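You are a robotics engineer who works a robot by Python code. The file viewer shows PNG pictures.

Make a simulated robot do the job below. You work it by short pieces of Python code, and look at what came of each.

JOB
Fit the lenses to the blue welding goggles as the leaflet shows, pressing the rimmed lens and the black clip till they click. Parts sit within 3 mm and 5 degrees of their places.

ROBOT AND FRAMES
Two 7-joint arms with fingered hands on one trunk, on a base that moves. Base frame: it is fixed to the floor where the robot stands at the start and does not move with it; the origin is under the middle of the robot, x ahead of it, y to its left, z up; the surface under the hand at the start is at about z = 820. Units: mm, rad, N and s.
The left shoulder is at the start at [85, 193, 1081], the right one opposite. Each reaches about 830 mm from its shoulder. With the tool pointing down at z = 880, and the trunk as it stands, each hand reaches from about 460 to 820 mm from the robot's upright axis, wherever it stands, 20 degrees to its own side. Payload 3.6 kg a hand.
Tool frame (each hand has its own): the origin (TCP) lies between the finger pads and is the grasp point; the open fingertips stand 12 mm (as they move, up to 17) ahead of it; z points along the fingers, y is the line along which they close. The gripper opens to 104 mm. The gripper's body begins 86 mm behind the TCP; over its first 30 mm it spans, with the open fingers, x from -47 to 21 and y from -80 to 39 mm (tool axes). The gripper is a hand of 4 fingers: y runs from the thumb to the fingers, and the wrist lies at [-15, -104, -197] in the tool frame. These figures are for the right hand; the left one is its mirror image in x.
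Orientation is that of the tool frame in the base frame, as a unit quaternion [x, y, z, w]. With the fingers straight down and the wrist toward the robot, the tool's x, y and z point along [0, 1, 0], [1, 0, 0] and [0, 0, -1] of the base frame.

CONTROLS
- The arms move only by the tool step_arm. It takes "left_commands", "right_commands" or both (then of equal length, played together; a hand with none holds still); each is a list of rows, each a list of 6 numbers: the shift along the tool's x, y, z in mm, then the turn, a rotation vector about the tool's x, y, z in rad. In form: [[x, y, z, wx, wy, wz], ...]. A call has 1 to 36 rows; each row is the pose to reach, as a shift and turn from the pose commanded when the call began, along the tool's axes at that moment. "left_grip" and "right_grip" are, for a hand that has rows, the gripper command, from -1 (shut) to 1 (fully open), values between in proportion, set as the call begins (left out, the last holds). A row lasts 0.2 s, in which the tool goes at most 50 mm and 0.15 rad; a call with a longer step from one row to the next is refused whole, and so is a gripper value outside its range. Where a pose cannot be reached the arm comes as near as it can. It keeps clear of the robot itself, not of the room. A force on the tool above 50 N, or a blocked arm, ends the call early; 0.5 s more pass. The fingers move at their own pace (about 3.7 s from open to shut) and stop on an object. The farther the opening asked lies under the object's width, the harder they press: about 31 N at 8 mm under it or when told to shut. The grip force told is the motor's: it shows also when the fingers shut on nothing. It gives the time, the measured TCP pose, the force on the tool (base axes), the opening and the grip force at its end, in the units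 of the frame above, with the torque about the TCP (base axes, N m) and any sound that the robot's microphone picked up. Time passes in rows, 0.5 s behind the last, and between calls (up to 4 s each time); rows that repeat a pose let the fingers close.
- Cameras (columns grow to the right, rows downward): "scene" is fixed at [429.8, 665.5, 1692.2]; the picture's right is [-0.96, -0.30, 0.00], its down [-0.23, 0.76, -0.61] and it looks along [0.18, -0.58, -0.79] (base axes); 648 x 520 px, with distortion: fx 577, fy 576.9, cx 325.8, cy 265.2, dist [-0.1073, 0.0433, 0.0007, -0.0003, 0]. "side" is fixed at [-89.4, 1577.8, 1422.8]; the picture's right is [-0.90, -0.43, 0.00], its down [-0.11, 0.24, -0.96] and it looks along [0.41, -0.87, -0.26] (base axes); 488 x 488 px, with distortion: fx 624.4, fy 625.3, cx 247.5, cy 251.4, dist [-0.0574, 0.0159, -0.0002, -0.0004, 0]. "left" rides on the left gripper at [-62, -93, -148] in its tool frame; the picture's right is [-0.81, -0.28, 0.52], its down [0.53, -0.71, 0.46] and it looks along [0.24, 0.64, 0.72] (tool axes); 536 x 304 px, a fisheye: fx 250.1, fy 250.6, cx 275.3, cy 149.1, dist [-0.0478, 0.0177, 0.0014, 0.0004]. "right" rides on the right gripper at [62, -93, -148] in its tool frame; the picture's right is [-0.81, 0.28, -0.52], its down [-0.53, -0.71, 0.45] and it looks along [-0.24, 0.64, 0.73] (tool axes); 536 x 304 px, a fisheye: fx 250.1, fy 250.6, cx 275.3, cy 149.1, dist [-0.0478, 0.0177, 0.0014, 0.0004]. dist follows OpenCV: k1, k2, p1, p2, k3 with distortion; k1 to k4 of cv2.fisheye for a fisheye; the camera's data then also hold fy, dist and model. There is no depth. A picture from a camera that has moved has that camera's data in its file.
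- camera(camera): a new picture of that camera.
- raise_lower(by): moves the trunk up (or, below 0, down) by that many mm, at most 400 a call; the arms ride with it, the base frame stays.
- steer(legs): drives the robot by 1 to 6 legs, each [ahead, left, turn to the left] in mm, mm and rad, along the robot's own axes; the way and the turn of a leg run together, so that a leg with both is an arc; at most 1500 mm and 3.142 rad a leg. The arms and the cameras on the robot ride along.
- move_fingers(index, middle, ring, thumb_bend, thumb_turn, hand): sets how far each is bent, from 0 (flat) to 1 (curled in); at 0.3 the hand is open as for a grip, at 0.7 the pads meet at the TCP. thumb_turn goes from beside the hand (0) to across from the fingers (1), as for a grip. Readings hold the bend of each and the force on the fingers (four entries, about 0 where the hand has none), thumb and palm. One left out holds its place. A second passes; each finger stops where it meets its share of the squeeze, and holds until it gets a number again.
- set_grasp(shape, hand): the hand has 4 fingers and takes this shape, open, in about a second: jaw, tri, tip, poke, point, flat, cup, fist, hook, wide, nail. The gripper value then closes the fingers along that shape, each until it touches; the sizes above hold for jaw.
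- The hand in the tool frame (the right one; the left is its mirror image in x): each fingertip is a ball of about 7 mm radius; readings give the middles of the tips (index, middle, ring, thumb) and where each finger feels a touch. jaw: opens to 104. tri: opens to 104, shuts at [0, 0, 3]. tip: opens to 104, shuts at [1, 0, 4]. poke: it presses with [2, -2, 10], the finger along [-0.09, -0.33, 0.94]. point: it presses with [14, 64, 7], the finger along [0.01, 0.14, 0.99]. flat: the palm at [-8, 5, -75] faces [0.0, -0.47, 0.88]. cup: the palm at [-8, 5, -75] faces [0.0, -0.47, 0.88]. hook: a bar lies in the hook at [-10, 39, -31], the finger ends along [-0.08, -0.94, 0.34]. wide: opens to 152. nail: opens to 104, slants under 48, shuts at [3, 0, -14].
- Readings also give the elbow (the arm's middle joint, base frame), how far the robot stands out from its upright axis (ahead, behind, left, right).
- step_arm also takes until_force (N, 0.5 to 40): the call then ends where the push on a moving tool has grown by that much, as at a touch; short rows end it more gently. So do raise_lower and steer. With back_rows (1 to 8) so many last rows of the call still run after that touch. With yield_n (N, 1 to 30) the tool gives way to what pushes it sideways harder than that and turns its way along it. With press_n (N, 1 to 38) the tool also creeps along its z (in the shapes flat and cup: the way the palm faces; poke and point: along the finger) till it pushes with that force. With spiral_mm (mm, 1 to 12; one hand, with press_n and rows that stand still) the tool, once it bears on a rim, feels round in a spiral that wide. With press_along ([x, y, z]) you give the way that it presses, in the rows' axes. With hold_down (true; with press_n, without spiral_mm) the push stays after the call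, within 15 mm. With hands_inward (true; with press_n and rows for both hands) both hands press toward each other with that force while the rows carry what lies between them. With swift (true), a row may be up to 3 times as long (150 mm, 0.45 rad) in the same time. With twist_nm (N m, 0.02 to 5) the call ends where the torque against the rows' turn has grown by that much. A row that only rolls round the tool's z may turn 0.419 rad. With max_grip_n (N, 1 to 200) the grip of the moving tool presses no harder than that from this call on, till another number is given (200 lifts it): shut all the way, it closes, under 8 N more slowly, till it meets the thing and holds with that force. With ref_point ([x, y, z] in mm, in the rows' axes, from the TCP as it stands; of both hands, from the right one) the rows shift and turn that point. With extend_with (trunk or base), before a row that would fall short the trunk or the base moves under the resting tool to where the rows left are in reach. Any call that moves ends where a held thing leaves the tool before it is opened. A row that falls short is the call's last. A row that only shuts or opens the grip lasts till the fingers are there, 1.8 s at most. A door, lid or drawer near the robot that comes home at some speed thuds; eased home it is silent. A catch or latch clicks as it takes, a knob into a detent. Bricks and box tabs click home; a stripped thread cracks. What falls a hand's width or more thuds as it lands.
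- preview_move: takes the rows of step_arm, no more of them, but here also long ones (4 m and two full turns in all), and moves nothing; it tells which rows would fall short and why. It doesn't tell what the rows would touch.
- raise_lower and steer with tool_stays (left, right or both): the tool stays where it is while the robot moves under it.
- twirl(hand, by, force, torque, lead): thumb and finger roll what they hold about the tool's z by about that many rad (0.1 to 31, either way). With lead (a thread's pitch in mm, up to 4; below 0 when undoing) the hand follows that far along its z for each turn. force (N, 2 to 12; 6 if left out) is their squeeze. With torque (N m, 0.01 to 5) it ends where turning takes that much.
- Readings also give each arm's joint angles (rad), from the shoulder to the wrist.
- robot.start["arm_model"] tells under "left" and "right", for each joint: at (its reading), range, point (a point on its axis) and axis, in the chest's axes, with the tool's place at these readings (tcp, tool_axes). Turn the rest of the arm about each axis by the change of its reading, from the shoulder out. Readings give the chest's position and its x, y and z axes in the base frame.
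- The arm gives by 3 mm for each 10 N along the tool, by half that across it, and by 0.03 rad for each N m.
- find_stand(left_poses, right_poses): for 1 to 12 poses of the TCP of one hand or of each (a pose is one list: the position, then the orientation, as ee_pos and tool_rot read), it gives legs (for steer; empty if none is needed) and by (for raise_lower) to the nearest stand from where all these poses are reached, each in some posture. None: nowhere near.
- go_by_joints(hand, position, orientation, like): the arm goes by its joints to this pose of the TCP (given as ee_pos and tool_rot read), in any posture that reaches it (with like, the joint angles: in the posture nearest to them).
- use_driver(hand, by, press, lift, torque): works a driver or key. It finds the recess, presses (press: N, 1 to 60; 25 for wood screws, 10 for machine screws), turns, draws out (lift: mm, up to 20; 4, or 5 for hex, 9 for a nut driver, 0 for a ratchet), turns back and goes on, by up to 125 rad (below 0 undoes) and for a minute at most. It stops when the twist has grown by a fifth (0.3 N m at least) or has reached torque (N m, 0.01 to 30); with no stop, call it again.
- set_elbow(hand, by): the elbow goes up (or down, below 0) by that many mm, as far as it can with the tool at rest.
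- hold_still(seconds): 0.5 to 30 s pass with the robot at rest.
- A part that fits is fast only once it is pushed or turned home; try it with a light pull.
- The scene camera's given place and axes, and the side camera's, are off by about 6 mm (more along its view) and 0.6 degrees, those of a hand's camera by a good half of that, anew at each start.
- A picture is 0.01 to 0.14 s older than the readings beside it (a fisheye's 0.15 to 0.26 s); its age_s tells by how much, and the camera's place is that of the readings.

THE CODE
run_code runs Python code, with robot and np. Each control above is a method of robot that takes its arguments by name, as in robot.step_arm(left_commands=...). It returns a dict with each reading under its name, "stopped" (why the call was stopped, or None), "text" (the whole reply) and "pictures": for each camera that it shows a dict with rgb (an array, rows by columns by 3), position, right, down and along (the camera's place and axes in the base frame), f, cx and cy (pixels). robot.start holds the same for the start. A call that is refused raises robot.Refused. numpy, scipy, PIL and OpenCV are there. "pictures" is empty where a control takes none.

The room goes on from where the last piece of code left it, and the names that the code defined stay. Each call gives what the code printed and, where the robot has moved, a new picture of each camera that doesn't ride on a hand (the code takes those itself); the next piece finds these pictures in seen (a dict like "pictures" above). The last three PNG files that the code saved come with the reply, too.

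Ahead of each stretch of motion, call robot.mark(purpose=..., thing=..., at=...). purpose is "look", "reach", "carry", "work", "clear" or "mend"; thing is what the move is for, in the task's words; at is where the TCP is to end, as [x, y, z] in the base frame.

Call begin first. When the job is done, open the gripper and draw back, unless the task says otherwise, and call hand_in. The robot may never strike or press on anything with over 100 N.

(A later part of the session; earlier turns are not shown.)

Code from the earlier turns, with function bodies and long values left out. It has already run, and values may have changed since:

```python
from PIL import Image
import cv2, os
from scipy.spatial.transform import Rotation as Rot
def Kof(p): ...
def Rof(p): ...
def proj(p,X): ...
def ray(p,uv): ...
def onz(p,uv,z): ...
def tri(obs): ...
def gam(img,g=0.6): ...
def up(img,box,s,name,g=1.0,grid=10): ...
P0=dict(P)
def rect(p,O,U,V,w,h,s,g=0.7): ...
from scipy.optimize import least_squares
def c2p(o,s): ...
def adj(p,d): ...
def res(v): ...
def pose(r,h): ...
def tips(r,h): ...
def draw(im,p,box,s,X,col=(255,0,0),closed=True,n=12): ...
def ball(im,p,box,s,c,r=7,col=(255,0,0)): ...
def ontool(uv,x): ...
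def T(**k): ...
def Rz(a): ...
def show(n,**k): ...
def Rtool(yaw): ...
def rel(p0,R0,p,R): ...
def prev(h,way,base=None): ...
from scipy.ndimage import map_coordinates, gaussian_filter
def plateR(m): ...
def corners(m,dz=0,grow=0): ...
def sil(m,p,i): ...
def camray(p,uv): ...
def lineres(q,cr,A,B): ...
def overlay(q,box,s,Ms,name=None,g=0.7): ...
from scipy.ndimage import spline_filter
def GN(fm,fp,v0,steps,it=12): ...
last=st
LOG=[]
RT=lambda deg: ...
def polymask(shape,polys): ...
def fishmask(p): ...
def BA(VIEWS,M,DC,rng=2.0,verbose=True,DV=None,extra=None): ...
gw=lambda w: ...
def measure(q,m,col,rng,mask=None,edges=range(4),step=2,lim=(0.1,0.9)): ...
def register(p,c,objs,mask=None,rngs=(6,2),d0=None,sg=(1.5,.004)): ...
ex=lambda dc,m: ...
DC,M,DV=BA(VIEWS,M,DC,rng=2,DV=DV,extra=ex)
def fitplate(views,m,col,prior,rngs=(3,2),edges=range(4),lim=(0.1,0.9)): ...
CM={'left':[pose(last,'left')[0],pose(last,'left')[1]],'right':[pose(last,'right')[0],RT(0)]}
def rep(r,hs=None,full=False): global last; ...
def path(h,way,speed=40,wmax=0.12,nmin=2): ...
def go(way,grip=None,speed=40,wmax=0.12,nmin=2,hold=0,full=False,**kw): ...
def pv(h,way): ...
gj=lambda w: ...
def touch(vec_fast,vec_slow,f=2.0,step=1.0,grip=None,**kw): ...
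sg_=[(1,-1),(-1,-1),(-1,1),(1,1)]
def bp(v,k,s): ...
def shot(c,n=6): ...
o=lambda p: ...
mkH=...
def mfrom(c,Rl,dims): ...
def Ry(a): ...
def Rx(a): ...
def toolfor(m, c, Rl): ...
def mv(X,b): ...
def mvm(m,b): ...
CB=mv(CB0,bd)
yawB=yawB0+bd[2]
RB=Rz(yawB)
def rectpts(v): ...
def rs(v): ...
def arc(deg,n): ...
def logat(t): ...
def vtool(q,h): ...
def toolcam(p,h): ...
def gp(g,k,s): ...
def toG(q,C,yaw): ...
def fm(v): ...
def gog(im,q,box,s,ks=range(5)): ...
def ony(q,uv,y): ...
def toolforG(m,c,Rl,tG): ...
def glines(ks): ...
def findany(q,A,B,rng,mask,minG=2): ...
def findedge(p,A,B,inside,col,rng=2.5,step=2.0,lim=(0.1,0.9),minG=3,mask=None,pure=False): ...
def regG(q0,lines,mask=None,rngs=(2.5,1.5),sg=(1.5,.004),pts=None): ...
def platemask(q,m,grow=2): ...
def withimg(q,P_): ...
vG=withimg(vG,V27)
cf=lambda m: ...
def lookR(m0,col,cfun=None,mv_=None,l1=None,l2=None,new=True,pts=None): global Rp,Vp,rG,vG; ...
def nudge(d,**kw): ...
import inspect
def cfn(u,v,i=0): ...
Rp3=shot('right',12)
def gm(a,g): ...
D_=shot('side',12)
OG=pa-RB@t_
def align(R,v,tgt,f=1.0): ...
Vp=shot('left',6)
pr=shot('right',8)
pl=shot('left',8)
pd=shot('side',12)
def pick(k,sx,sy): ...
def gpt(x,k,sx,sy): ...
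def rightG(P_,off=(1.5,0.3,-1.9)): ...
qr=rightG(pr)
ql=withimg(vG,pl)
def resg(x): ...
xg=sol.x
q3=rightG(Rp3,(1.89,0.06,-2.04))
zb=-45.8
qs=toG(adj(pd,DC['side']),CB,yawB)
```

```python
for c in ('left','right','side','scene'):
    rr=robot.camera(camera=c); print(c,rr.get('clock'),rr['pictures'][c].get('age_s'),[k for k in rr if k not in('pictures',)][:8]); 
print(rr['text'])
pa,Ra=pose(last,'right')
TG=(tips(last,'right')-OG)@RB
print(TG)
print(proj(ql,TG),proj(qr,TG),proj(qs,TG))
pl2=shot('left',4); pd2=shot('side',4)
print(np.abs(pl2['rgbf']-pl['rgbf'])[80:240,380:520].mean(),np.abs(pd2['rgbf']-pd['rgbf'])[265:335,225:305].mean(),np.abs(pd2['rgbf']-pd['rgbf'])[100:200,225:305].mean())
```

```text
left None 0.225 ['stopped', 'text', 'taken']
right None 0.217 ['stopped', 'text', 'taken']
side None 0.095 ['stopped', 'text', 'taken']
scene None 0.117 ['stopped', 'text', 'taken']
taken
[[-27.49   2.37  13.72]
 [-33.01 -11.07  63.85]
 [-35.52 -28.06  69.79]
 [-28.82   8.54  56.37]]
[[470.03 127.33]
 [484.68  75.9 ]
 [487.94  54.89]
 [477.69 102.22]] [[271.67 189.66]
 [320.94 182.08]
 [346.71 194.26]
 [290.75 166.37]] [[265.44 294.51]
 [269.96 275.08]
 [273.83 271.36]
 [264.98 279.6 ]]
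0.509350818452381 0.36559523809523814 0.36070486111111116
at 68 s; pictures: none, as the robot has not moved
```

```python
for e in LOG:
    if e['left_shape']=='wide': print(e['clock'],e['left_gripper_width'],e['left_grasp_force'],e['left_fingertips'],e['left_finger forces'],e.get('left_touch'))
p0,R0=CM['right']
Rk=RT(33); pk=np.array([655,50,950.])
way=[(p0+RB@[-10,0,1],R0),(p0+RB@[-20,0,3],R0),(p0+RB@[-29,0,8],R0),(p0+RB@[-34,0,30],R0)]
way2=[(p0+RB@[-34,-15,80],R0),(np.array([560,85,990.]),RT(15)),(pk,Rk)]
pv('right',way+way2)
```

```text
0.9 149.3 0.1 [[-5.8, 81.9, -14.4], [11.2, 80.1, -11.2], [28.6, 79.8, -12.0], [0.0, -83.2, -14.5]] [0.1, 0.0, 0.0, 0.0, 0.0, 0.1] None
4.7 119.7 0.0 [[-6.7, 66.6, -1.4], [11.1, 67.8, -1.4], [27.9, 69.2, -5.1], [0.0, -69.1, -3.0]] [0.0, 0.0, 0.0, 0.1, 0.0, 0.0] None
6.4 120.1 0.0 [[-6.7, 66.6, -1.4], [11.1, 67.8, -1.4], [27.9, 69.2, -5.1], [0.0, -69.1, -3.0]] [0.0, 1.8, 0.1, 0.0, 0.0, 0.1] [None, [9.0, 71.8, 5.2], None, None]
7.2 117.4 6.5 [[-5.9, 63.6, -0.6], [10.8, 64.0, 0.0], [27.4, 65.0, -3.2], [0.3, -59.0, 0.5]] [0.1, 0.0, 0.1, 0.0, 0.1, 0.0] None
8.1 114.1 6.0 [[-6.1, 61.0, 0.1], [11.2, 63.0, 0.9], [28.2, 60.3, -0.3], [0.2, -59.5, 1.1]] [1.4, 0.0, 1.3, 0.0, 2.6, 0.1] [[-6.1, 55.5, 0.4], None, [27.0, 55.4, 1.6], [-0.6, -52.8, 0.7]]
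10.1 97.0 0.0 [[-5.7, 54.2, 3.3], [11.3, 55.2, 3.9], [27.1, 55.8, 0.0], [0.3, -55.2, 3.3]] [0.1, 0.1, 0.1, 0.0, 0.1, 0.0] None
11.0 95.3 0.0 [[-5.7, 54.2, 3.3], [11.3, 55.2, 3.9], [27.1, 55.8, 0.0], [0.0, -55.3, 1.9]] [0.1, 0.1, 0.0, 0.0, 0.0, 0.0] None
14.9 95.3 0.0 [[-5.7, 54.2, 3.3], [11.3, 55.2, 3.9], [27.1, 55.8, 0.0], [0.0, -55.3, 1.9]] [0.1, 0.0, 0.1, 0.0, 0.0, 0.0] None
17.2 95.3 0.0 [[-5.7, 54.2, 3.3], [11.3, 55.2, 3.9], [27.1, 55.8, 0.0], [0.0, -55.3, 1.9]] [0.0, 0.1, 0.0, 0.0, 0.0, 0.0] None
18.9 95.3 0.1 [[-5.7, 54.2, 3.3], [11.3, 55.2, 3.9], [27.1, 55.8, 0.0], [0.0, -55.3, 1.9]] [0.1, 0.0, 0.0, 0.0, 0.1, 0.0] None
20.0 95.3 0.0 [[-5.7, 54.2, 3.3], [11.3, 55.2, 3.9], [27.1, 55.8, 0.0], [0.0, -55.3, 1.9]] [0.0, 0.0, 0.0, 0.0, 0.0, 0.0] None
21.1 95.3 0.2 [[-5.7, 54.2, 3.3], [11.3, 55.2, 3.9], [27.1, 55.8, 0.0], [0.0, -55.3, 1.9]] [0.1, 0.1, 0.0, 0.0, 0.0, 0.0] None
22.8 95.3 0.1 [[-5.7, 54.2, 3.3], [11.3, 55.2, 3.9], [27.1, 55.8, 0.0], [0.0, -55.3, 1.9]] [0.0, 0.1, 0.0, 0.0, 0.0, 0.0] None
25.5 95.3 0.0 [[-5.7, 54.2, 3.3], [11.3, 55.2, 3.9], [27.1, 55.8, 0.0], [0.0, -55.3, 1.9]] [0.1, 0.0, 0.1, 0.0, 0.0, 0.0] None
27.8 95.3 0.0 [[-5.7, 54.2, 3.3], [11.3, 55.2, 3.9], [27.1, 55.8, 0.0], [0.0, -55.3, 1.9]] [0.0, 0.0, 0.0, 0.0, 0.1, 0.1] None
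28.8 95.3 0.1 [[-5.7, 54.2, 3.3], [11.3, 55.2, 3.9], [27.1, 55.8, 0.0], [0.0, -55.3, 1.9]] [0.0, 0.1, 0.0, 0.0, 0.0, 0.1] None
32.1 95.3 0.1 [[-5.7, 54.2, 3.3], [11.3, 55.2, 3.9], [27.1, 55.8, 0.0], [0.0, -55.3, 1.9]] [0.1, 0.0, 0.0, 0.0, 0.0, 0.1] None
33.8 95.3 0.1 [[-5.7, 54.2, 3.3], [11.3, 55.2, 3.9], [27.1, 55.8, 0.0], [0.0, -55.3, 1.9]] [0.0, 0.0, 0.1, 0.0, 0.0, 0.0] None
34.3 95.3 0.1 [[-5.7, 54.2, 3.3], [11.3, 55.2, 3.9], [27.1, 55.8, 0.0], [0.0, -55.3, 1.9]] [0.0, 0.1, 0.0, 0.0, 0.0, 0.0] None
35.1 95.3 0.1 [[-5.7, 54.2, 3.3], [11.3, 55.2, 3.9], [27.1, 55.8, 0.0], [0.0, -55.3, 1.9]] [0.0, 0.0, 0.1, 0.0, 0.0, 0.0] None
36.1 95.3 0.1 [[-5.7, 54.2, 3.3], [11.3, 55.2, 3.9], [27.1, 55.8, 0.0], [0.0, -55.3, 1.9]] [0.1, 0.0, 0.0, 0.0, 0.1, 0.0] None
38.0 95.3 0.1 [[-5.7, 54.2, 3.3], [11.3, 55.2, 3.9], [27.1, 55.8, 0.0], [0.0, -55.3, 1.9]] [0.0, 0.0, 0.1, 0.0, 0.0, 0.0] None
39.3 95.3 0.1 [[-5.7, 54.2, 3.3], [11.3, 55.2, 3.9], [27.1, 55.8, 0.0], [0.0, -55.3, 1.9]] [0.0, 0.0, 0.0, 0.0, 0.1, 0.0] None
40.5 95.3 0.0 [[-5.7, 54.2, 3.3], [11.3, 55.2, 3.9], [27.1, 55.8, 0.0], [0.0, -55.3, 1.9]] [0.1, 0.0, 0.0, 0.0, 0.0, 0.0] None
43.8 95.3 0.0 [[-5.7, 54.2, 3.3], [11.3, 55.2, 3.9], [27.1, 55.8, 0.0], [0.0, -55.3, 1.9]] [0.1, 0.1, 0.0, 0.1, 0.1, 0.0] None
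45.7 95.3 0.1 [[-5.7, 54.2, 3.3], [11.3, 55.2, 3.9], [27.1, 55.8, 0.0], [0.0, -55.3, 1.9]] [0.1, 0.0, 0.0, 0.0, 0.0, 0.0] None
47.2 95.3 0.1 [[-5.7, 54.2, 3.3], [11.3, 55.2, 3.9], [27.1, 55.8, 0.0], [0.0, -55.3, 1.9]] [0.1, 0.0, 0.1, 0.0, 0.0, 0.0] None
49.6 95.3 0.1 [[-5.7, 54.2, 3.3], [11.3, 55.2, 3.9], [27.1, 55.8, 0.0], [0.0, -55.3, 1.9]] [0.1, 0.1, 0.0, 0.0, 0.1, 0.0] None
51.0 95.3 0.1 [[-5.7, 54.2, 3.3], [11.3, 55.2, 3.9], [27.1, 55.8, 0.0], [0.0, -55.3, 1.9]] [0.1, 0.0, 0.0, 0.0, 0.1, 0.1] None
51.4 95.3 0.1 [[-5.7, 54.2, 3.3], [11.3, 55.2, 3.9], [27.1, 55.8, 0.0], [0.0, -55.3, 1.9]] [0.0, 0.1, 0.1, 0.0, 0.0, 0.1] None
53.0 95.3 0.0 [[-5.7, 54.2, 3.3], [11.3, 55.2, 3.9], [27.1, 55.8, 0.0], [0.0, -55.3, 1.9]] [0.0, 0.1, 0.0, 0.1, 0.0, 0.1] None
54.3 95.3 0.0 [[-5.7, 54.2, 3.3], [11.3, 55.2, 3.9], [27.1, 55.8, 0.0], [0.0, -55.3, 1.9]] [0.0, 0.0, 0.1, 0.0, 0.0, 0.0] None
55.8 95.3 0.1 [[-5.7, 54.2, 3.3], [11.3, 55.2, 3.9], [27.1, 55.8, 0.0], [0.0, -55.3, 1.9]] [0.0, 0.0, 0.0, 0.0, 0.0, 0.1] None
58.3 95.3 0.1 [[-5.7, 54.2, 3.3], [11.3, 55.2, 3.9], [27.1, 55.8, 0.0], [0.0, -55.3, 1.9]] [0.1, 0.0, 0.0, 0.0, 0.1, 0.0] None
59.6 95.3 0.0 [[-5.7, 54.2, 3.3], [11.3, 55.2, 3.9], [27.1, 55.8, 0.0], [0.0, -55.3, 1.9]] [0.0, 0.1, 0.1, 0.0, 0.0, 0.0] None
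60.3 95.3 0.1 [[-5.7, 54.2, 3.3], [11.3, 55.2, 3.9], [27.1, 55.8, 0.0], [0.0, -55.3, 1.9]] [0.1, 0.0, 0.0, 0.1, 0.0, 0.0] None
62.0 95.3 0.0 [[-5.7, 54.2, 3.3], [11.3, 55.2, 3.9], [27.1, 55.8, 0.0], [0.0, -55.3, 1.9]] [0.0, 0.1, 0.0, 0.0, 0.1, 0.1] None
62.6 95.3 0.0 [[-5.7, 54.2, 3.3], [11.3, 55.2, 3.9], [27.1, 55.8, 0.0], [0.0, -55.3, 1.9]] [0.1, 0.1, 0.1, 0.0, 0.1, 0.0] None
63.3 95.3 0.0 [[-5.7, 54.2, 3.3], [11.3, 55.2, 3.9], [27.1, 55.8, 0.0], [0.0, -55.3, 1.9]] [0.0, 0.1, 0.0, 0.0, 0.0, 0.0] None
64.9 95.3 0.0 [[-5.7, 54.2, 3.3], [11.3, 55.2, 3.9], [27.1, 55.8, 0.0], [0.0, -55.3, 1.9]] [0.0, 0.0, 0.0, 0.1, 0.0, 0.0] None
66.8 95.3 0.1 [[-5.7, 54.2, 3.3], [11.3, 55.2, 3.9], [27.1, 55.8, 0.0], [0.0, -55.3, 1.9]] [0.1, 0.0, 0.0, 0.1, 0.0, 0.1] None
68.4 95.3 0.1 [[-5.7, 54.2, 3.3], [11.3, 55.2, 3.9], [27.1, 55.8, 0.0], [0.0, -55.3, 1.9]] [0.0, 0.0, 0.0, 0.0, 0.0, 0.1] None
every row is in reach
right fingertips at the last pose, as now bent (base frame): [[660.0, 55.0, 945.0], [657.0, 41.0, 995.0], [663.0, 26.0, 1003.0], [651.0, 59.0, 987.0]]
at 68 s; pictures: scene, side
```

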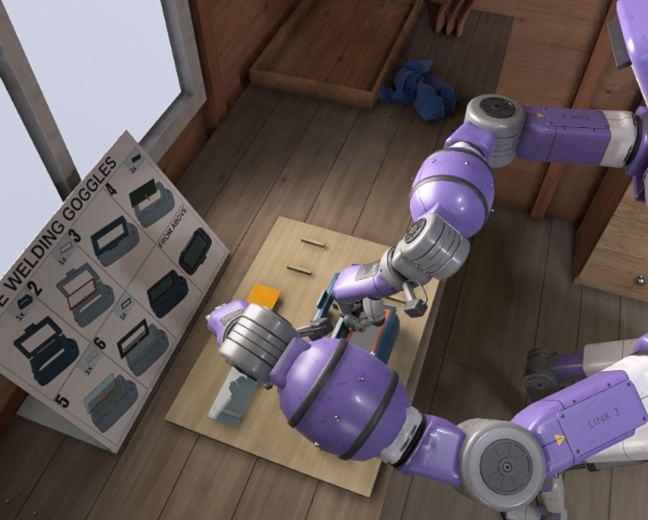

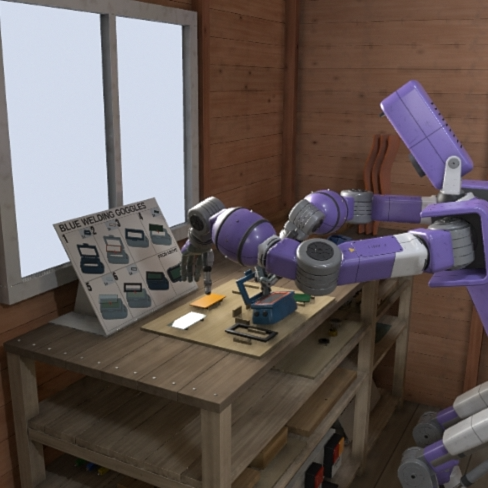

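```python
robot.mark(purpose="mend",thing="blue welding goggles",at=way[-1][0].round(1).tolist())
go(way,speed=7,hold=2)
pr=shot('right',8); pl=shot('left',8); ps=shot('scene',8); pd=shot('side',12)
Image.fromarray(gm(pr['rgb'],0.8)).resize((1608,912),Image.BICUBIC).save('a.png')
up(pl['rgb'],(375,40,536,255),6,'b.png',0.7,grid=10)
A_=np.hstack([cv2.resize(gm(pd['rgb'][250:350,215:315],0.8),None,fx=9,fy=9,interpolation=cv2.INTER_CUBIC),cv2.resize(gm(ps['rgb'][240:390,290:440],0.8),None,fx=6,fy=6,interpolation=cv2.INTER_CUBIC)])
Image.fromarray(A_).save('c.png')
```

```text
right t 71.0 stop None pos [493.8 175.8 925.7] yaw -3.55 z [-0.076, 0.082, -0.994] F [-0.3, 0.2, 0.2] w 0.1 g 0.1 ff [0.1, 0.1, 0.0, 0.1, 0.0, 0.1]
  tips [[2.8, -0.2, 3.5], [-9.0, -3.9, -46.7], [-25.4, -7.1, -54.9], [6.0, -2.8, -40.4]] bend [0.71, 0.93, 0.95, 1.0, 1.0] j [2.288, -0.084, -1.559, 1.536, -2.007, 1.574, -1.433]
   {'left_mean force': [0.25, 0.16, 0.07], 'right_mean force': [-0.19, -0.01, -0.3]}
at 71 s; pictures: scene, side, a.png, b.png, c.png
```

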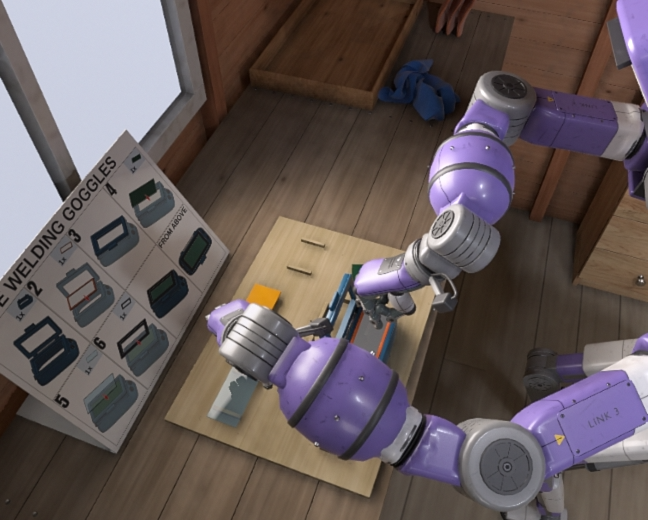

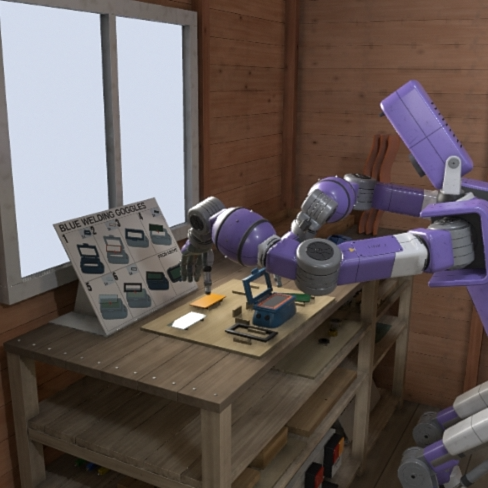

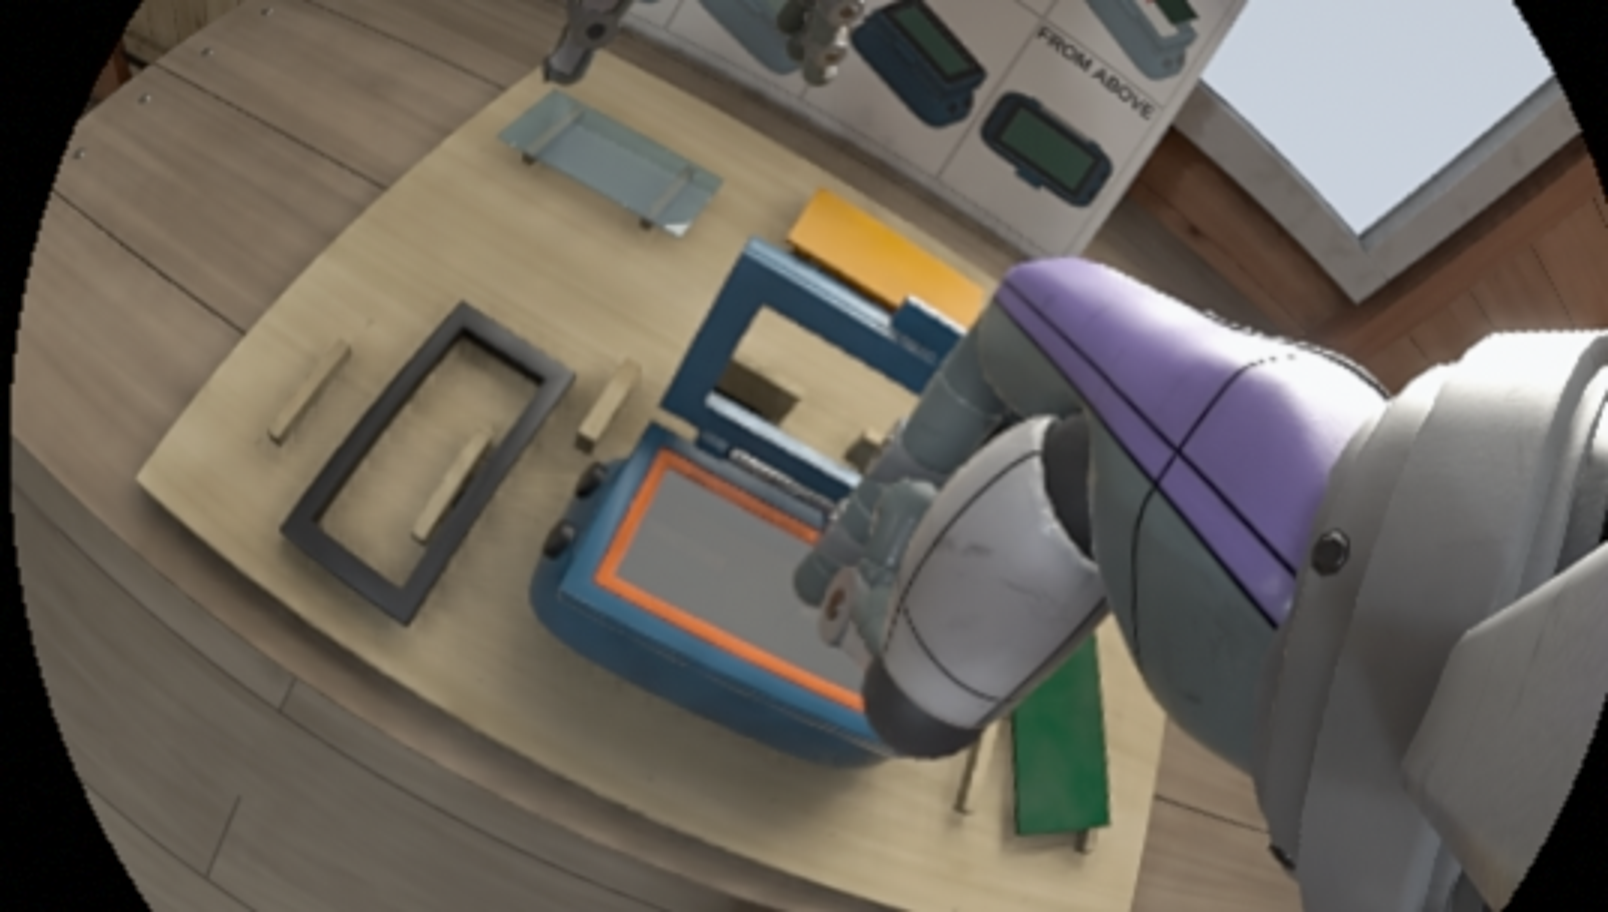

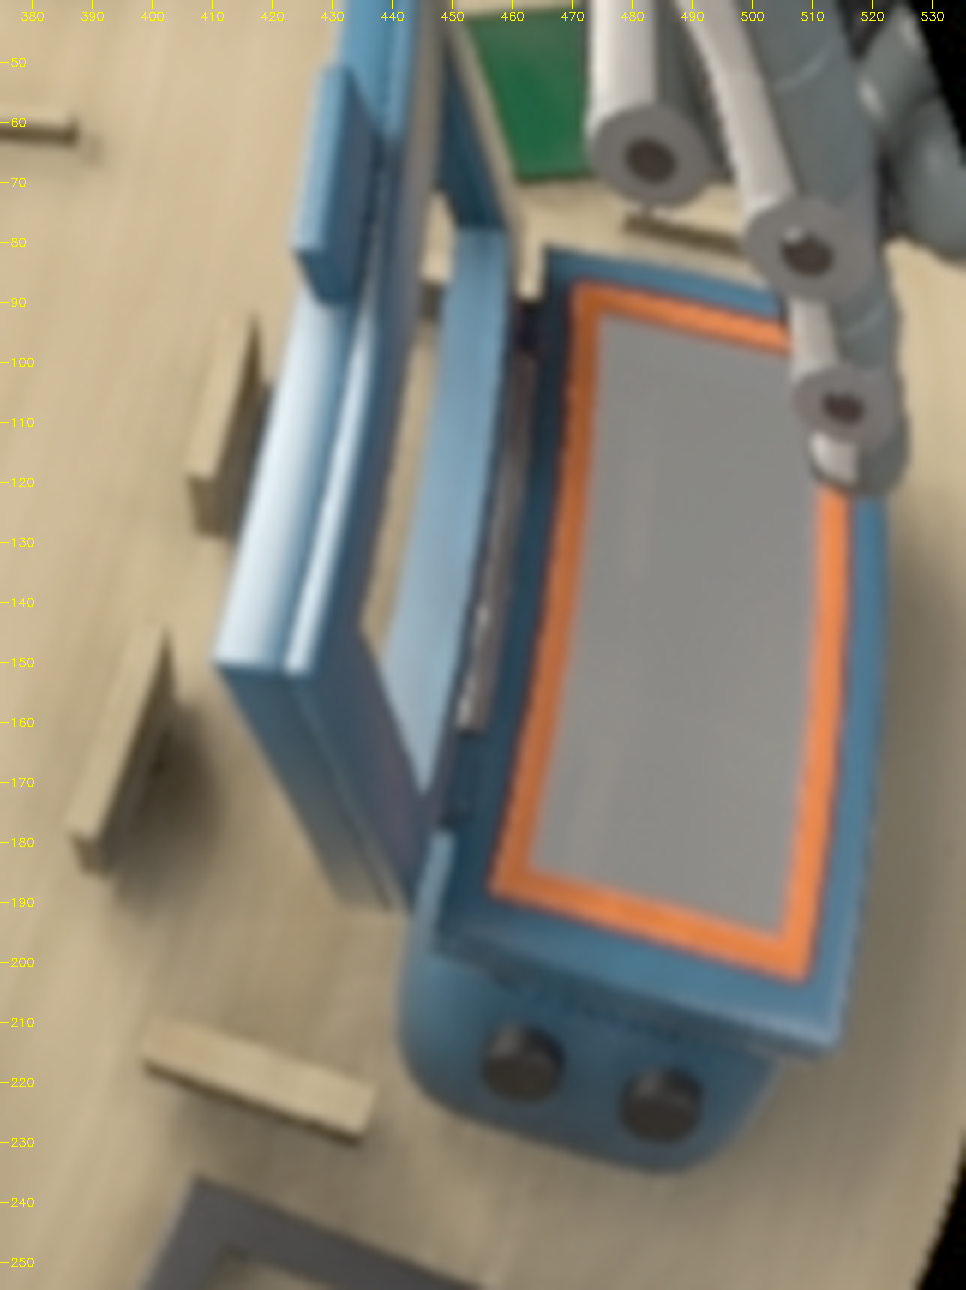

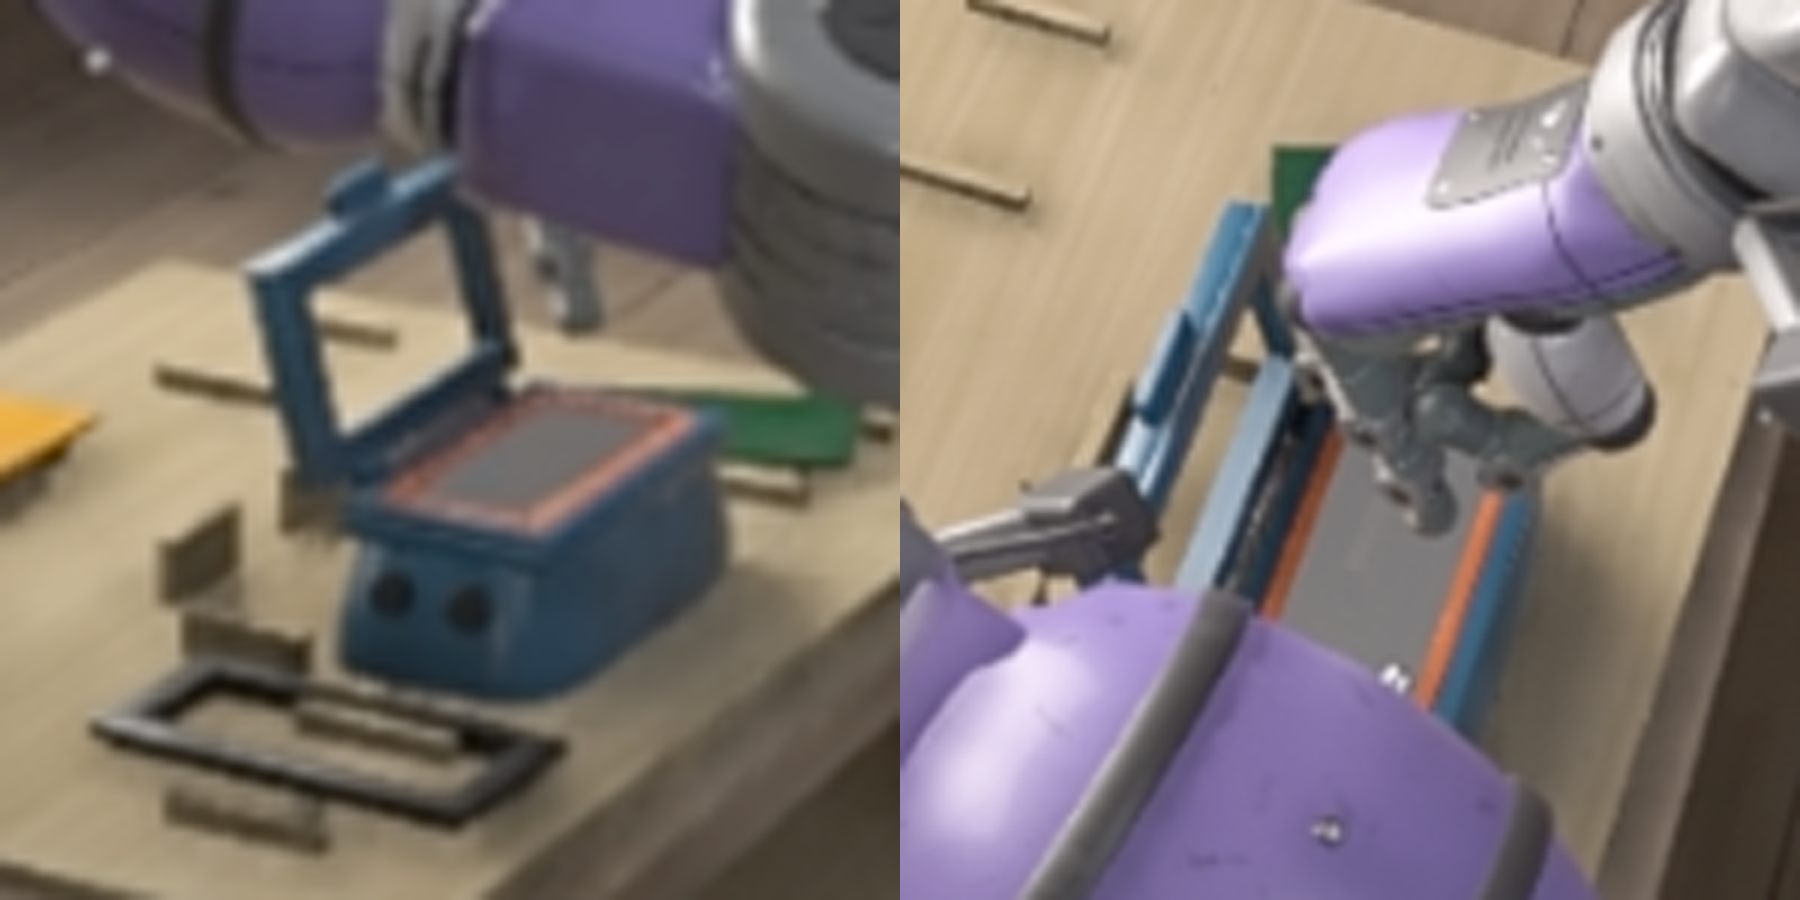

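```python
R28,V28,S28=pr,pl,ps
robot.mark(purpose="clear",thing="blue welding goggles",at=pk.tolist())
go([(CM['right'][0]+RB@[2,-25,42],R0),(np.array([565,80,985.]),RT(17)),(pk,Rk)],speed=35,hold=2)
pr=shot('right',8); pl=shot('left',8); ps=shot('scene',8)
Image.fromarray(gm(pr['rgb'],0.8)).resize((1608,912),Image.BICUBIC).save('a.png')
Image.fromarray(gm(pl['rgb'],0.8)).resize((1608,912),Image.BICUBIC).save('b.png')
up(pr['rgb'],(0,30,190,250),6,'c.png',0.7,grid=10)
```

```text
right t 73.9 stop None pos [655.6  50.2 951.7] yaw 33.28 z [0.005, 0.002, -1.0] F [0.1, -0.2, -0.2] w 0.1 g 0.1 ff [0.0, 0.0, 0.0, 0.0, 0.0, 0.1]
  tips [[2.8, -0.2, 3.5], [-9.0, -3.9, -46.7], [-25.4, -7.1, -54.9], [6.0, -2.8, -40.4]] bend [0.71, 0.93, 0.95, 1.0, 1.0] j [2.224, 0.243, -1.457, 1.218, -1.822, 1.119, -2.698]
   {'left_mean force': [0.22, 0.22, 0.04], 'right_mean force': [-0.23, 0.12, 0.09]}
at 74 s; pictures: scene, side, a.png, b.png, c.png
```

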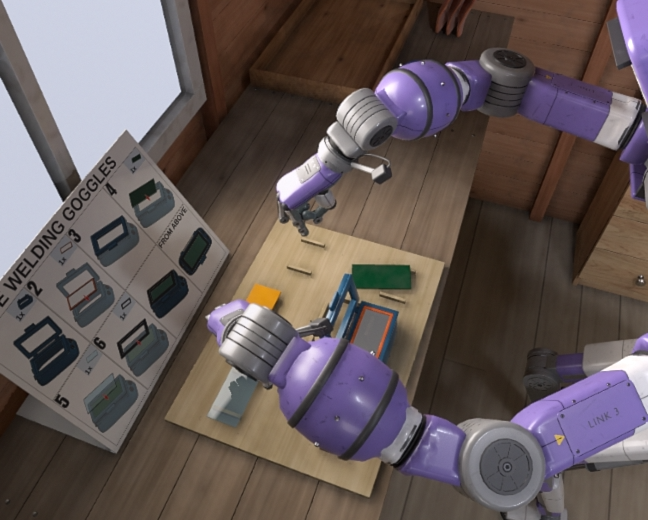

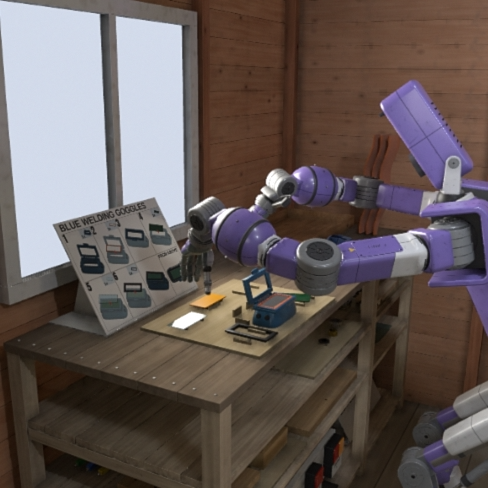

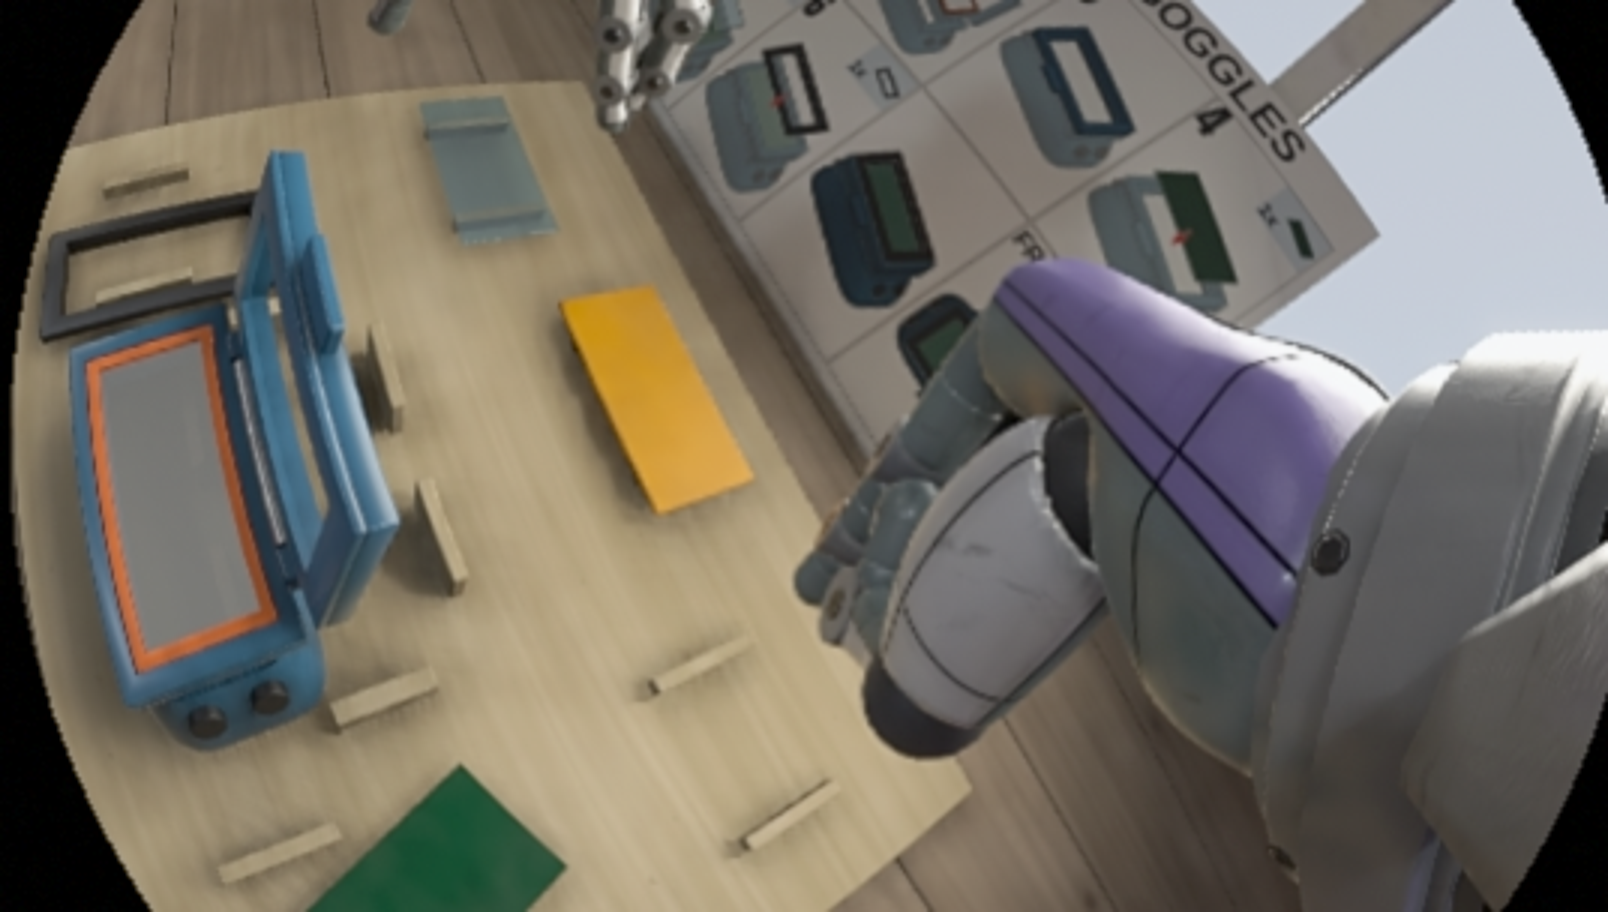

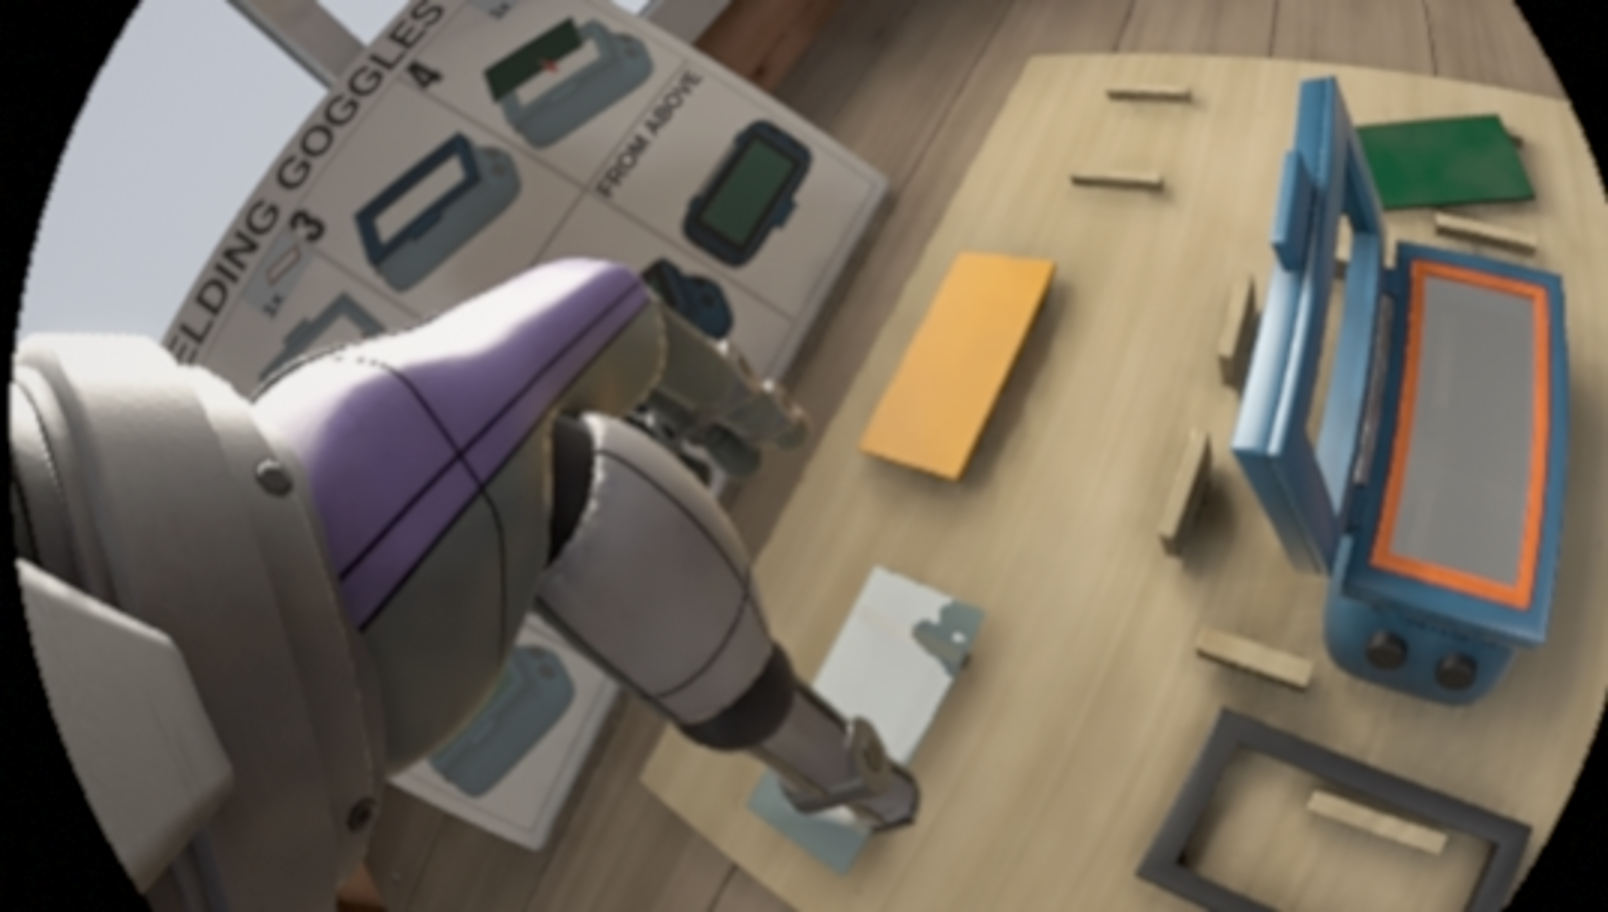

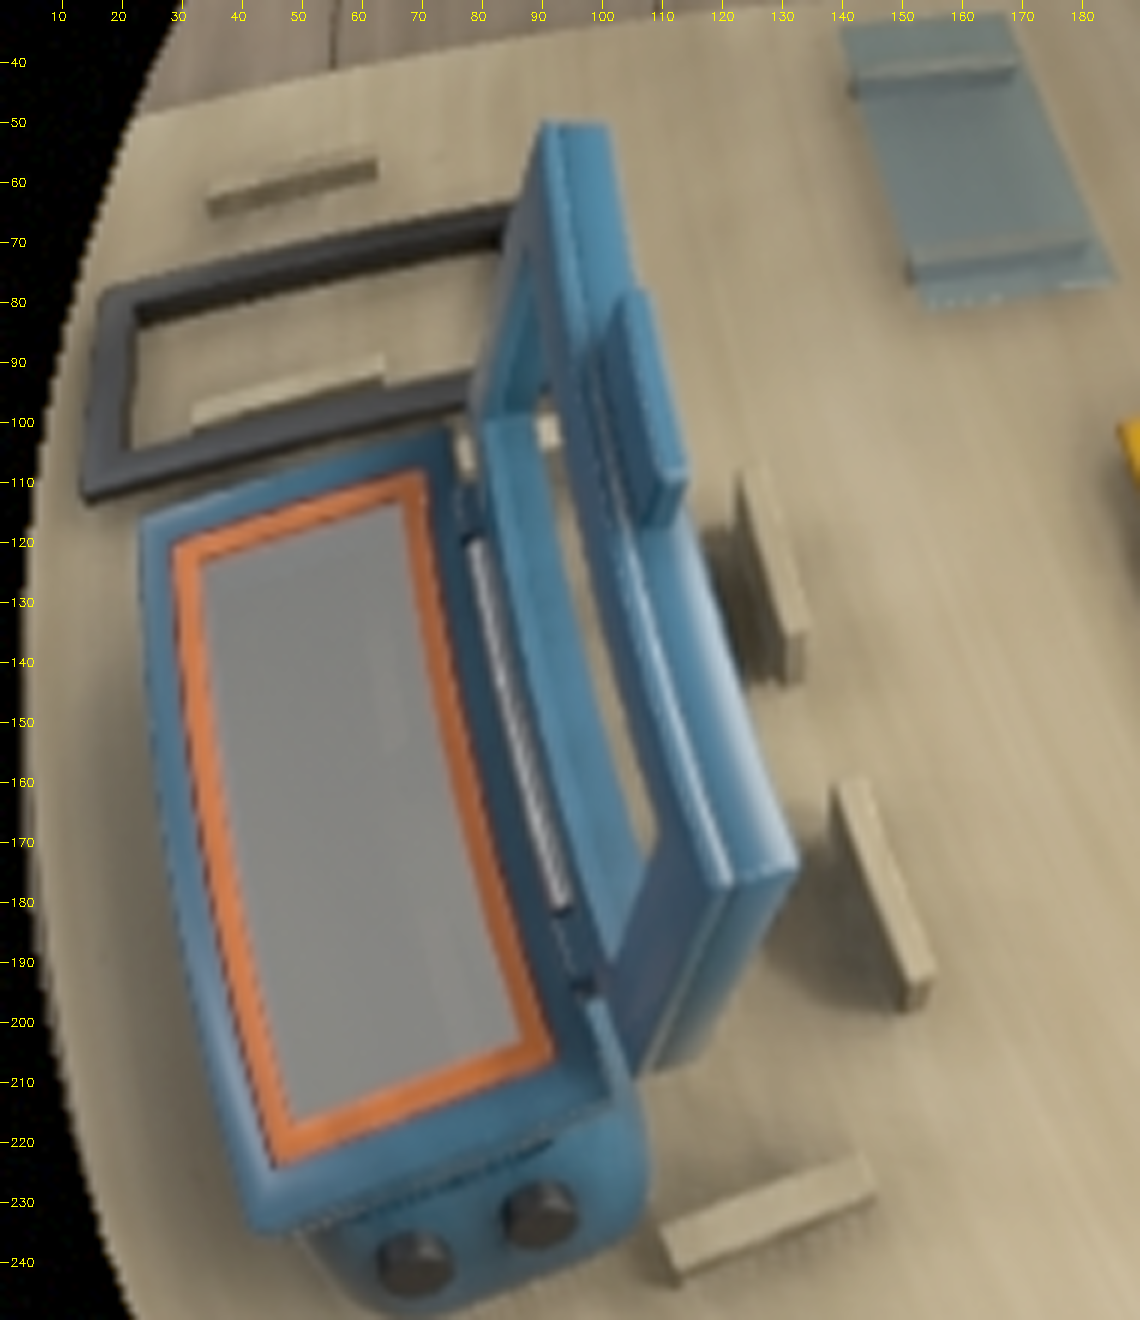

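```python
R29,V29,S29=pr,pl,ps
def chroma(P_):
    a=P_['rgbf'] if 'rgbf' in P_ else P_['rgb'].astype(float)
    return a[...,0]-a[...,2]
def movecam(q,d):
    q=dict(q); Rm=Rot.from_rotvec(d[3:6]).as_matrix()
    q['position']=np.array(q['position'])+d[:3]
    for k in('right','down','along'): q[k]=Rm@np.array(q[k])
    return q
def edgepts(q,F,A,B,Cin,rng=2.5,n=20,sign=1,thr=8,mask=None,lim=(0.08,0.92)):
    # edge points along the 3D line A-B in feature image F; sign=1: F is larger on the side of Cin
    ts=np.linspace(*lim,n); X=A+ts[:,None]*(B-A)
    u=proj(q,X); u2=proj(q,X+(B-A)*1e-3); tg=u2-u; tg/=np.linalg.norm(tg,axis=1)[:,None]
    nn=np.c_[-tg[:,1],tg[:,0]]; s=np.sign(((proj(q,X+(Cin-(A+B)/2)*0.02)-u)*nn).sum(1)); nn*=s[:,None]
    ss=np.arange(-rng-0.75,rng+0.76,0.125); out=[]
    for i in range(n):
        if not(3<u[i,0]<F.shape[1]-4 and 3<u[i,1]<F.shape[0]-4): continue
        if mask is not None and mask[int(round(u[i,1])),int(round(u[i,0]))]: continue
        pf=0
        for o in(-0.7,0,0.7):
            pp_=u[i]+ss[:,None]*nn[i]+o*tg[i]
            pf=pf+map_coordinates(F,[pp_[:,1],pp_[:,0]],order=3,prefilter=False)/3
        gr=(pf[12:]-pf[:-12])/1.5; gr=gr*sign if sign else np.abs(gr); j=np.argmax(gr)
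        if gr[j]<thr or j==0 or j==len(gr)-1: continue
        out.append((ts[i],u[i]+ss[6+j]*nn[i],nn[i]))
    return out
def eres(q,A,B,E):
    if not E: return np.zeros(0)
    ts=np.array([e[0] for e in E]); U_=np.array([e[1] for e in E]); N_=np.array([e[2] for e in E])
    return ((proj(q,A+ts[:,None]*(B-A))-U_)*N_).sum(1)
def rectG(x,a,b,z=0): return Rot.from_rotvec(x[3:6]).apply(np.array([[a*sx,b*sy,z] for sx,sy in sg_]))+x[:3]
qr0=rightG(pr,(0,0,0)); ql=withimg(vG,pl)
BLK=[((38,-54,-25.5),(149.7,193.3)),((44,-54,-25.5),(155.3,191)),((38,-54,-45.8),(150,198.5)),((38,-14,-25.5),(138.5,160.5)),((38,14,-25.5),(130,135.5)),((44,14,-25.5),(134.7,134)),((38,14,-45.8),(130.5,144)),((38,54,-25.5),(123,108)),((-19.5,-83.3,-34),(112.3,239.3)),((19.5,-83.3,-34),(145.7,227)),((19.5,-76.3,-34),(143,221.3)),((-19.5,-76.3,-34),(109.5,233.5))]
for X_,u_ in BLK: print(X_,(proj(qr0,np.array(X_))[0]-u_).round(1),np.ravel(onz(qr0,u_,X_[2])))
cr=[(92,206),(45.5,224.5),(28,120.5),(70.3,108.3)]; cl=[(469.8,86.5),(515.5,95.5),(508.7,203.3),(456,188.5)]
for a,b in zip(cr,cl): print(tri([(qr0,a),(ql,b)]),np.ravel(onz(ql,b,0.3)),np.ravel(onz(qr0,a,0.3)))
```

```text
(38, -54, -25.5) [-0.2 -0.4] [ 38.   -54.51 -25.5 ]
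(44, -54, -25.5) [-0.7  0. ] [ 44.76 -54.22 -25.5 ]
(38, -54, -45.8) [-1.8  0. ] [ 39.97 -54.68 -45.8 ]
(38, -14, -25.5) [-1.9 -1.7] [ 39.39 -16.46 -25.5 ]
(38, 14, -25.5) [-0.6  1.3] [ 39.13  15.45 -25.5 ]
(44, 14, -25.5) [-0.5  1.6] [ 45.14  15.76 -25.5 ]
(38, 14, -45.8) [-1.6  1.5] [ 40.56  15.33 -45.8 ]
(38, 54, -25.5) [-1.6  0.5] [ 40.17  54.12 -25.5 ]
(-19.5, -83.3, -34) [-0.7  0.7] [-18.44 -82.89 -34.  ]
(19.5, -83.3, -34) [-1.1  0. ] [ 20.61 -83.71 -34.  ]
(19.5, -76.3, -34) [-1.2 -0.6] [ 20.43 -77.31 -34.  ]
(-19.5, -76.3, -34) [-0.6 -0.1] [-18.87 -76.58 -34.  ]
(array([-24.27, -54.83,   0.77]), [array([ 0.4, -0.1]), array([0.4, 0.1])]) [-23.84 -55.23   0.3 ] [-24.74 -54.69   0.3 ]
(array([-76.07, -56.45,   1.07]), [array([-0.8,  0.2]), array([-0.8, -0. ])]) [-77.22 -57.37   0.3 ] [-75.38 -56.31   0.3 ]
(array([-77.8 ,  52.4 ,  -0.14]), [array([-0.3,  0. ]), array([-0.3, -0.1])]) [-78.    52.54   0.3 ] [-77.34  51.99   0.3 ]
(array([-25.84,  53.05,  -0.88]), [array([-0.5,  0.1]), array([-0.6, -0.2])]) [-26.39  53.47   0.3 ] [-25.16  52.11   0.3 ]
at 74 s; pictures: none, as the robot has not moved
```

```python
def fitlens(views,x0,free,camfree=None,dims=(25.5,54.0),prior=None,rngs=(3,1.5),verbose=True):
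    # views: [(q,mask)], x: pose(6) of the lens top; camfree: index of a view whose position is also fitted
    x=np.array(x0,float); d=np.zeros(6); Fs=[spline_filter(chroma(q)) for q,_ in views]
    for rng in rngs:
        qs_=[movecam(q,d) if i==camfree else q for i,(q,_) in enumerate(views)]
        C_=rectG(x,*dims); Es=[[edgepts(q,F,C_[j],C_[(j+1)%4],x[:3],rng,mask=mk_) for j in range(4)] for q,F,(_,mk_) in zip(qs_,Fs,views)]
        def f(v):
            xx=x.copy(); xx[free]=v[:len(free)]; dd=v[len(free):]; C_=rectG(xx,*dims); o=[]
            for i,(q,_) in enumerate(views):
                q=movecam(q,dd) if i==camfree else q
                o+= [eres(q,C_[j],C_[(j+1)%4],Es[i][j]) for j in range(4)]
            f.o=o
            return np.r_[np.concatenate(o)/0.5,dd[:3]/2,dd[3:]/0.002,prior(xx,dd) if prior else []]
        s=least_squares(f,np.r_[x[free],d],loss='soft_l1',x_scale=np.r_[np.array([1,1,1,.01,.01,.01])[free],1,1,1,.01,.01,.01],diff_step=None); x[free]=s.x[:len(free)]; d=s.x[len(free):]; f(s.x)
    if verbose: print('lens',x[:3].round(2),np.degrees(x[3:6]).round(2),'cam',d[:3].round(2),np.degrees(d[3:]).round(2),[(len(o),round(float(o.mean()),2)) for o in f.o if len(o)])
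    return x,d
x0=np.array([-51.2,-1.5,0.3,0,0,0.021])
fitlens([(ql,None)],x0,[0,1,5]); fitlens([(qr0,None)],x0,[0,1,5])
prB=lambda xx,dd: np.concatenate([(proj(movecam(qr0,dd),np.array(X_))[0]-u_)/0.8 for X_,u_ in BLK if abs(X_[1])>20])
xg,dq=fitlens([(ql,None),(qr0,None)],x0,[0,1,2,3,4,5],camfree=1,prior=prB)
rS=movecam(qr0,dq)
q28=rightG(R28); _,d28=fitlens([(q28,mkH)],xg,[],camfree=0); q28=movecam(q28,d28)
up(R28['rgb'],(165,130,235,225),12,'a.png',0.6,grid=5)
up(V29['rgb'],(430,175,525,245),12,'b.png',0.6,grid=5)
up(pd['rgb'],(235,262,305,335),16,'c.png',0.6,grid=5)
```

```text
lens [-51.43  -1.71   0.3 ] [0.   0.   0.81] cam [0. 0. 0.] [0. 0. 0.] [(20, 0.96), (20, 0.53), (20, 0.33), (20, 0.46)]
lens [-50.6   -1.37   0.3 ] [0.   0.   0.81] cam [0. 0. 0.] [0. 0. 0.] [(20, 0.17), (20, 0.1), (20, 0.27), (20, 0.1)]
lens [-51.09  -0.78   2.44] [-0.3   0.18  0.82] cam [-0.54  1.29  0.9 ] [-0.06  0.09 -0.08] [(20, 0.02), (20, 0.22), (20, 0.08), (20, 0.23), (20, 0.08), (20, -0.04), (20, 0.02), (20, -0.05)]
lens [-51.09  -0.78   2.44] [-0.3   0.18  0.82] cam [-0.77  0.9   1.3 ] [ 0.01 -0.    0.01] [(11, -0.03), (20, -0.0), (11, -0.04)]
at 74 s; pictures: a.png, b.png, c.png
```

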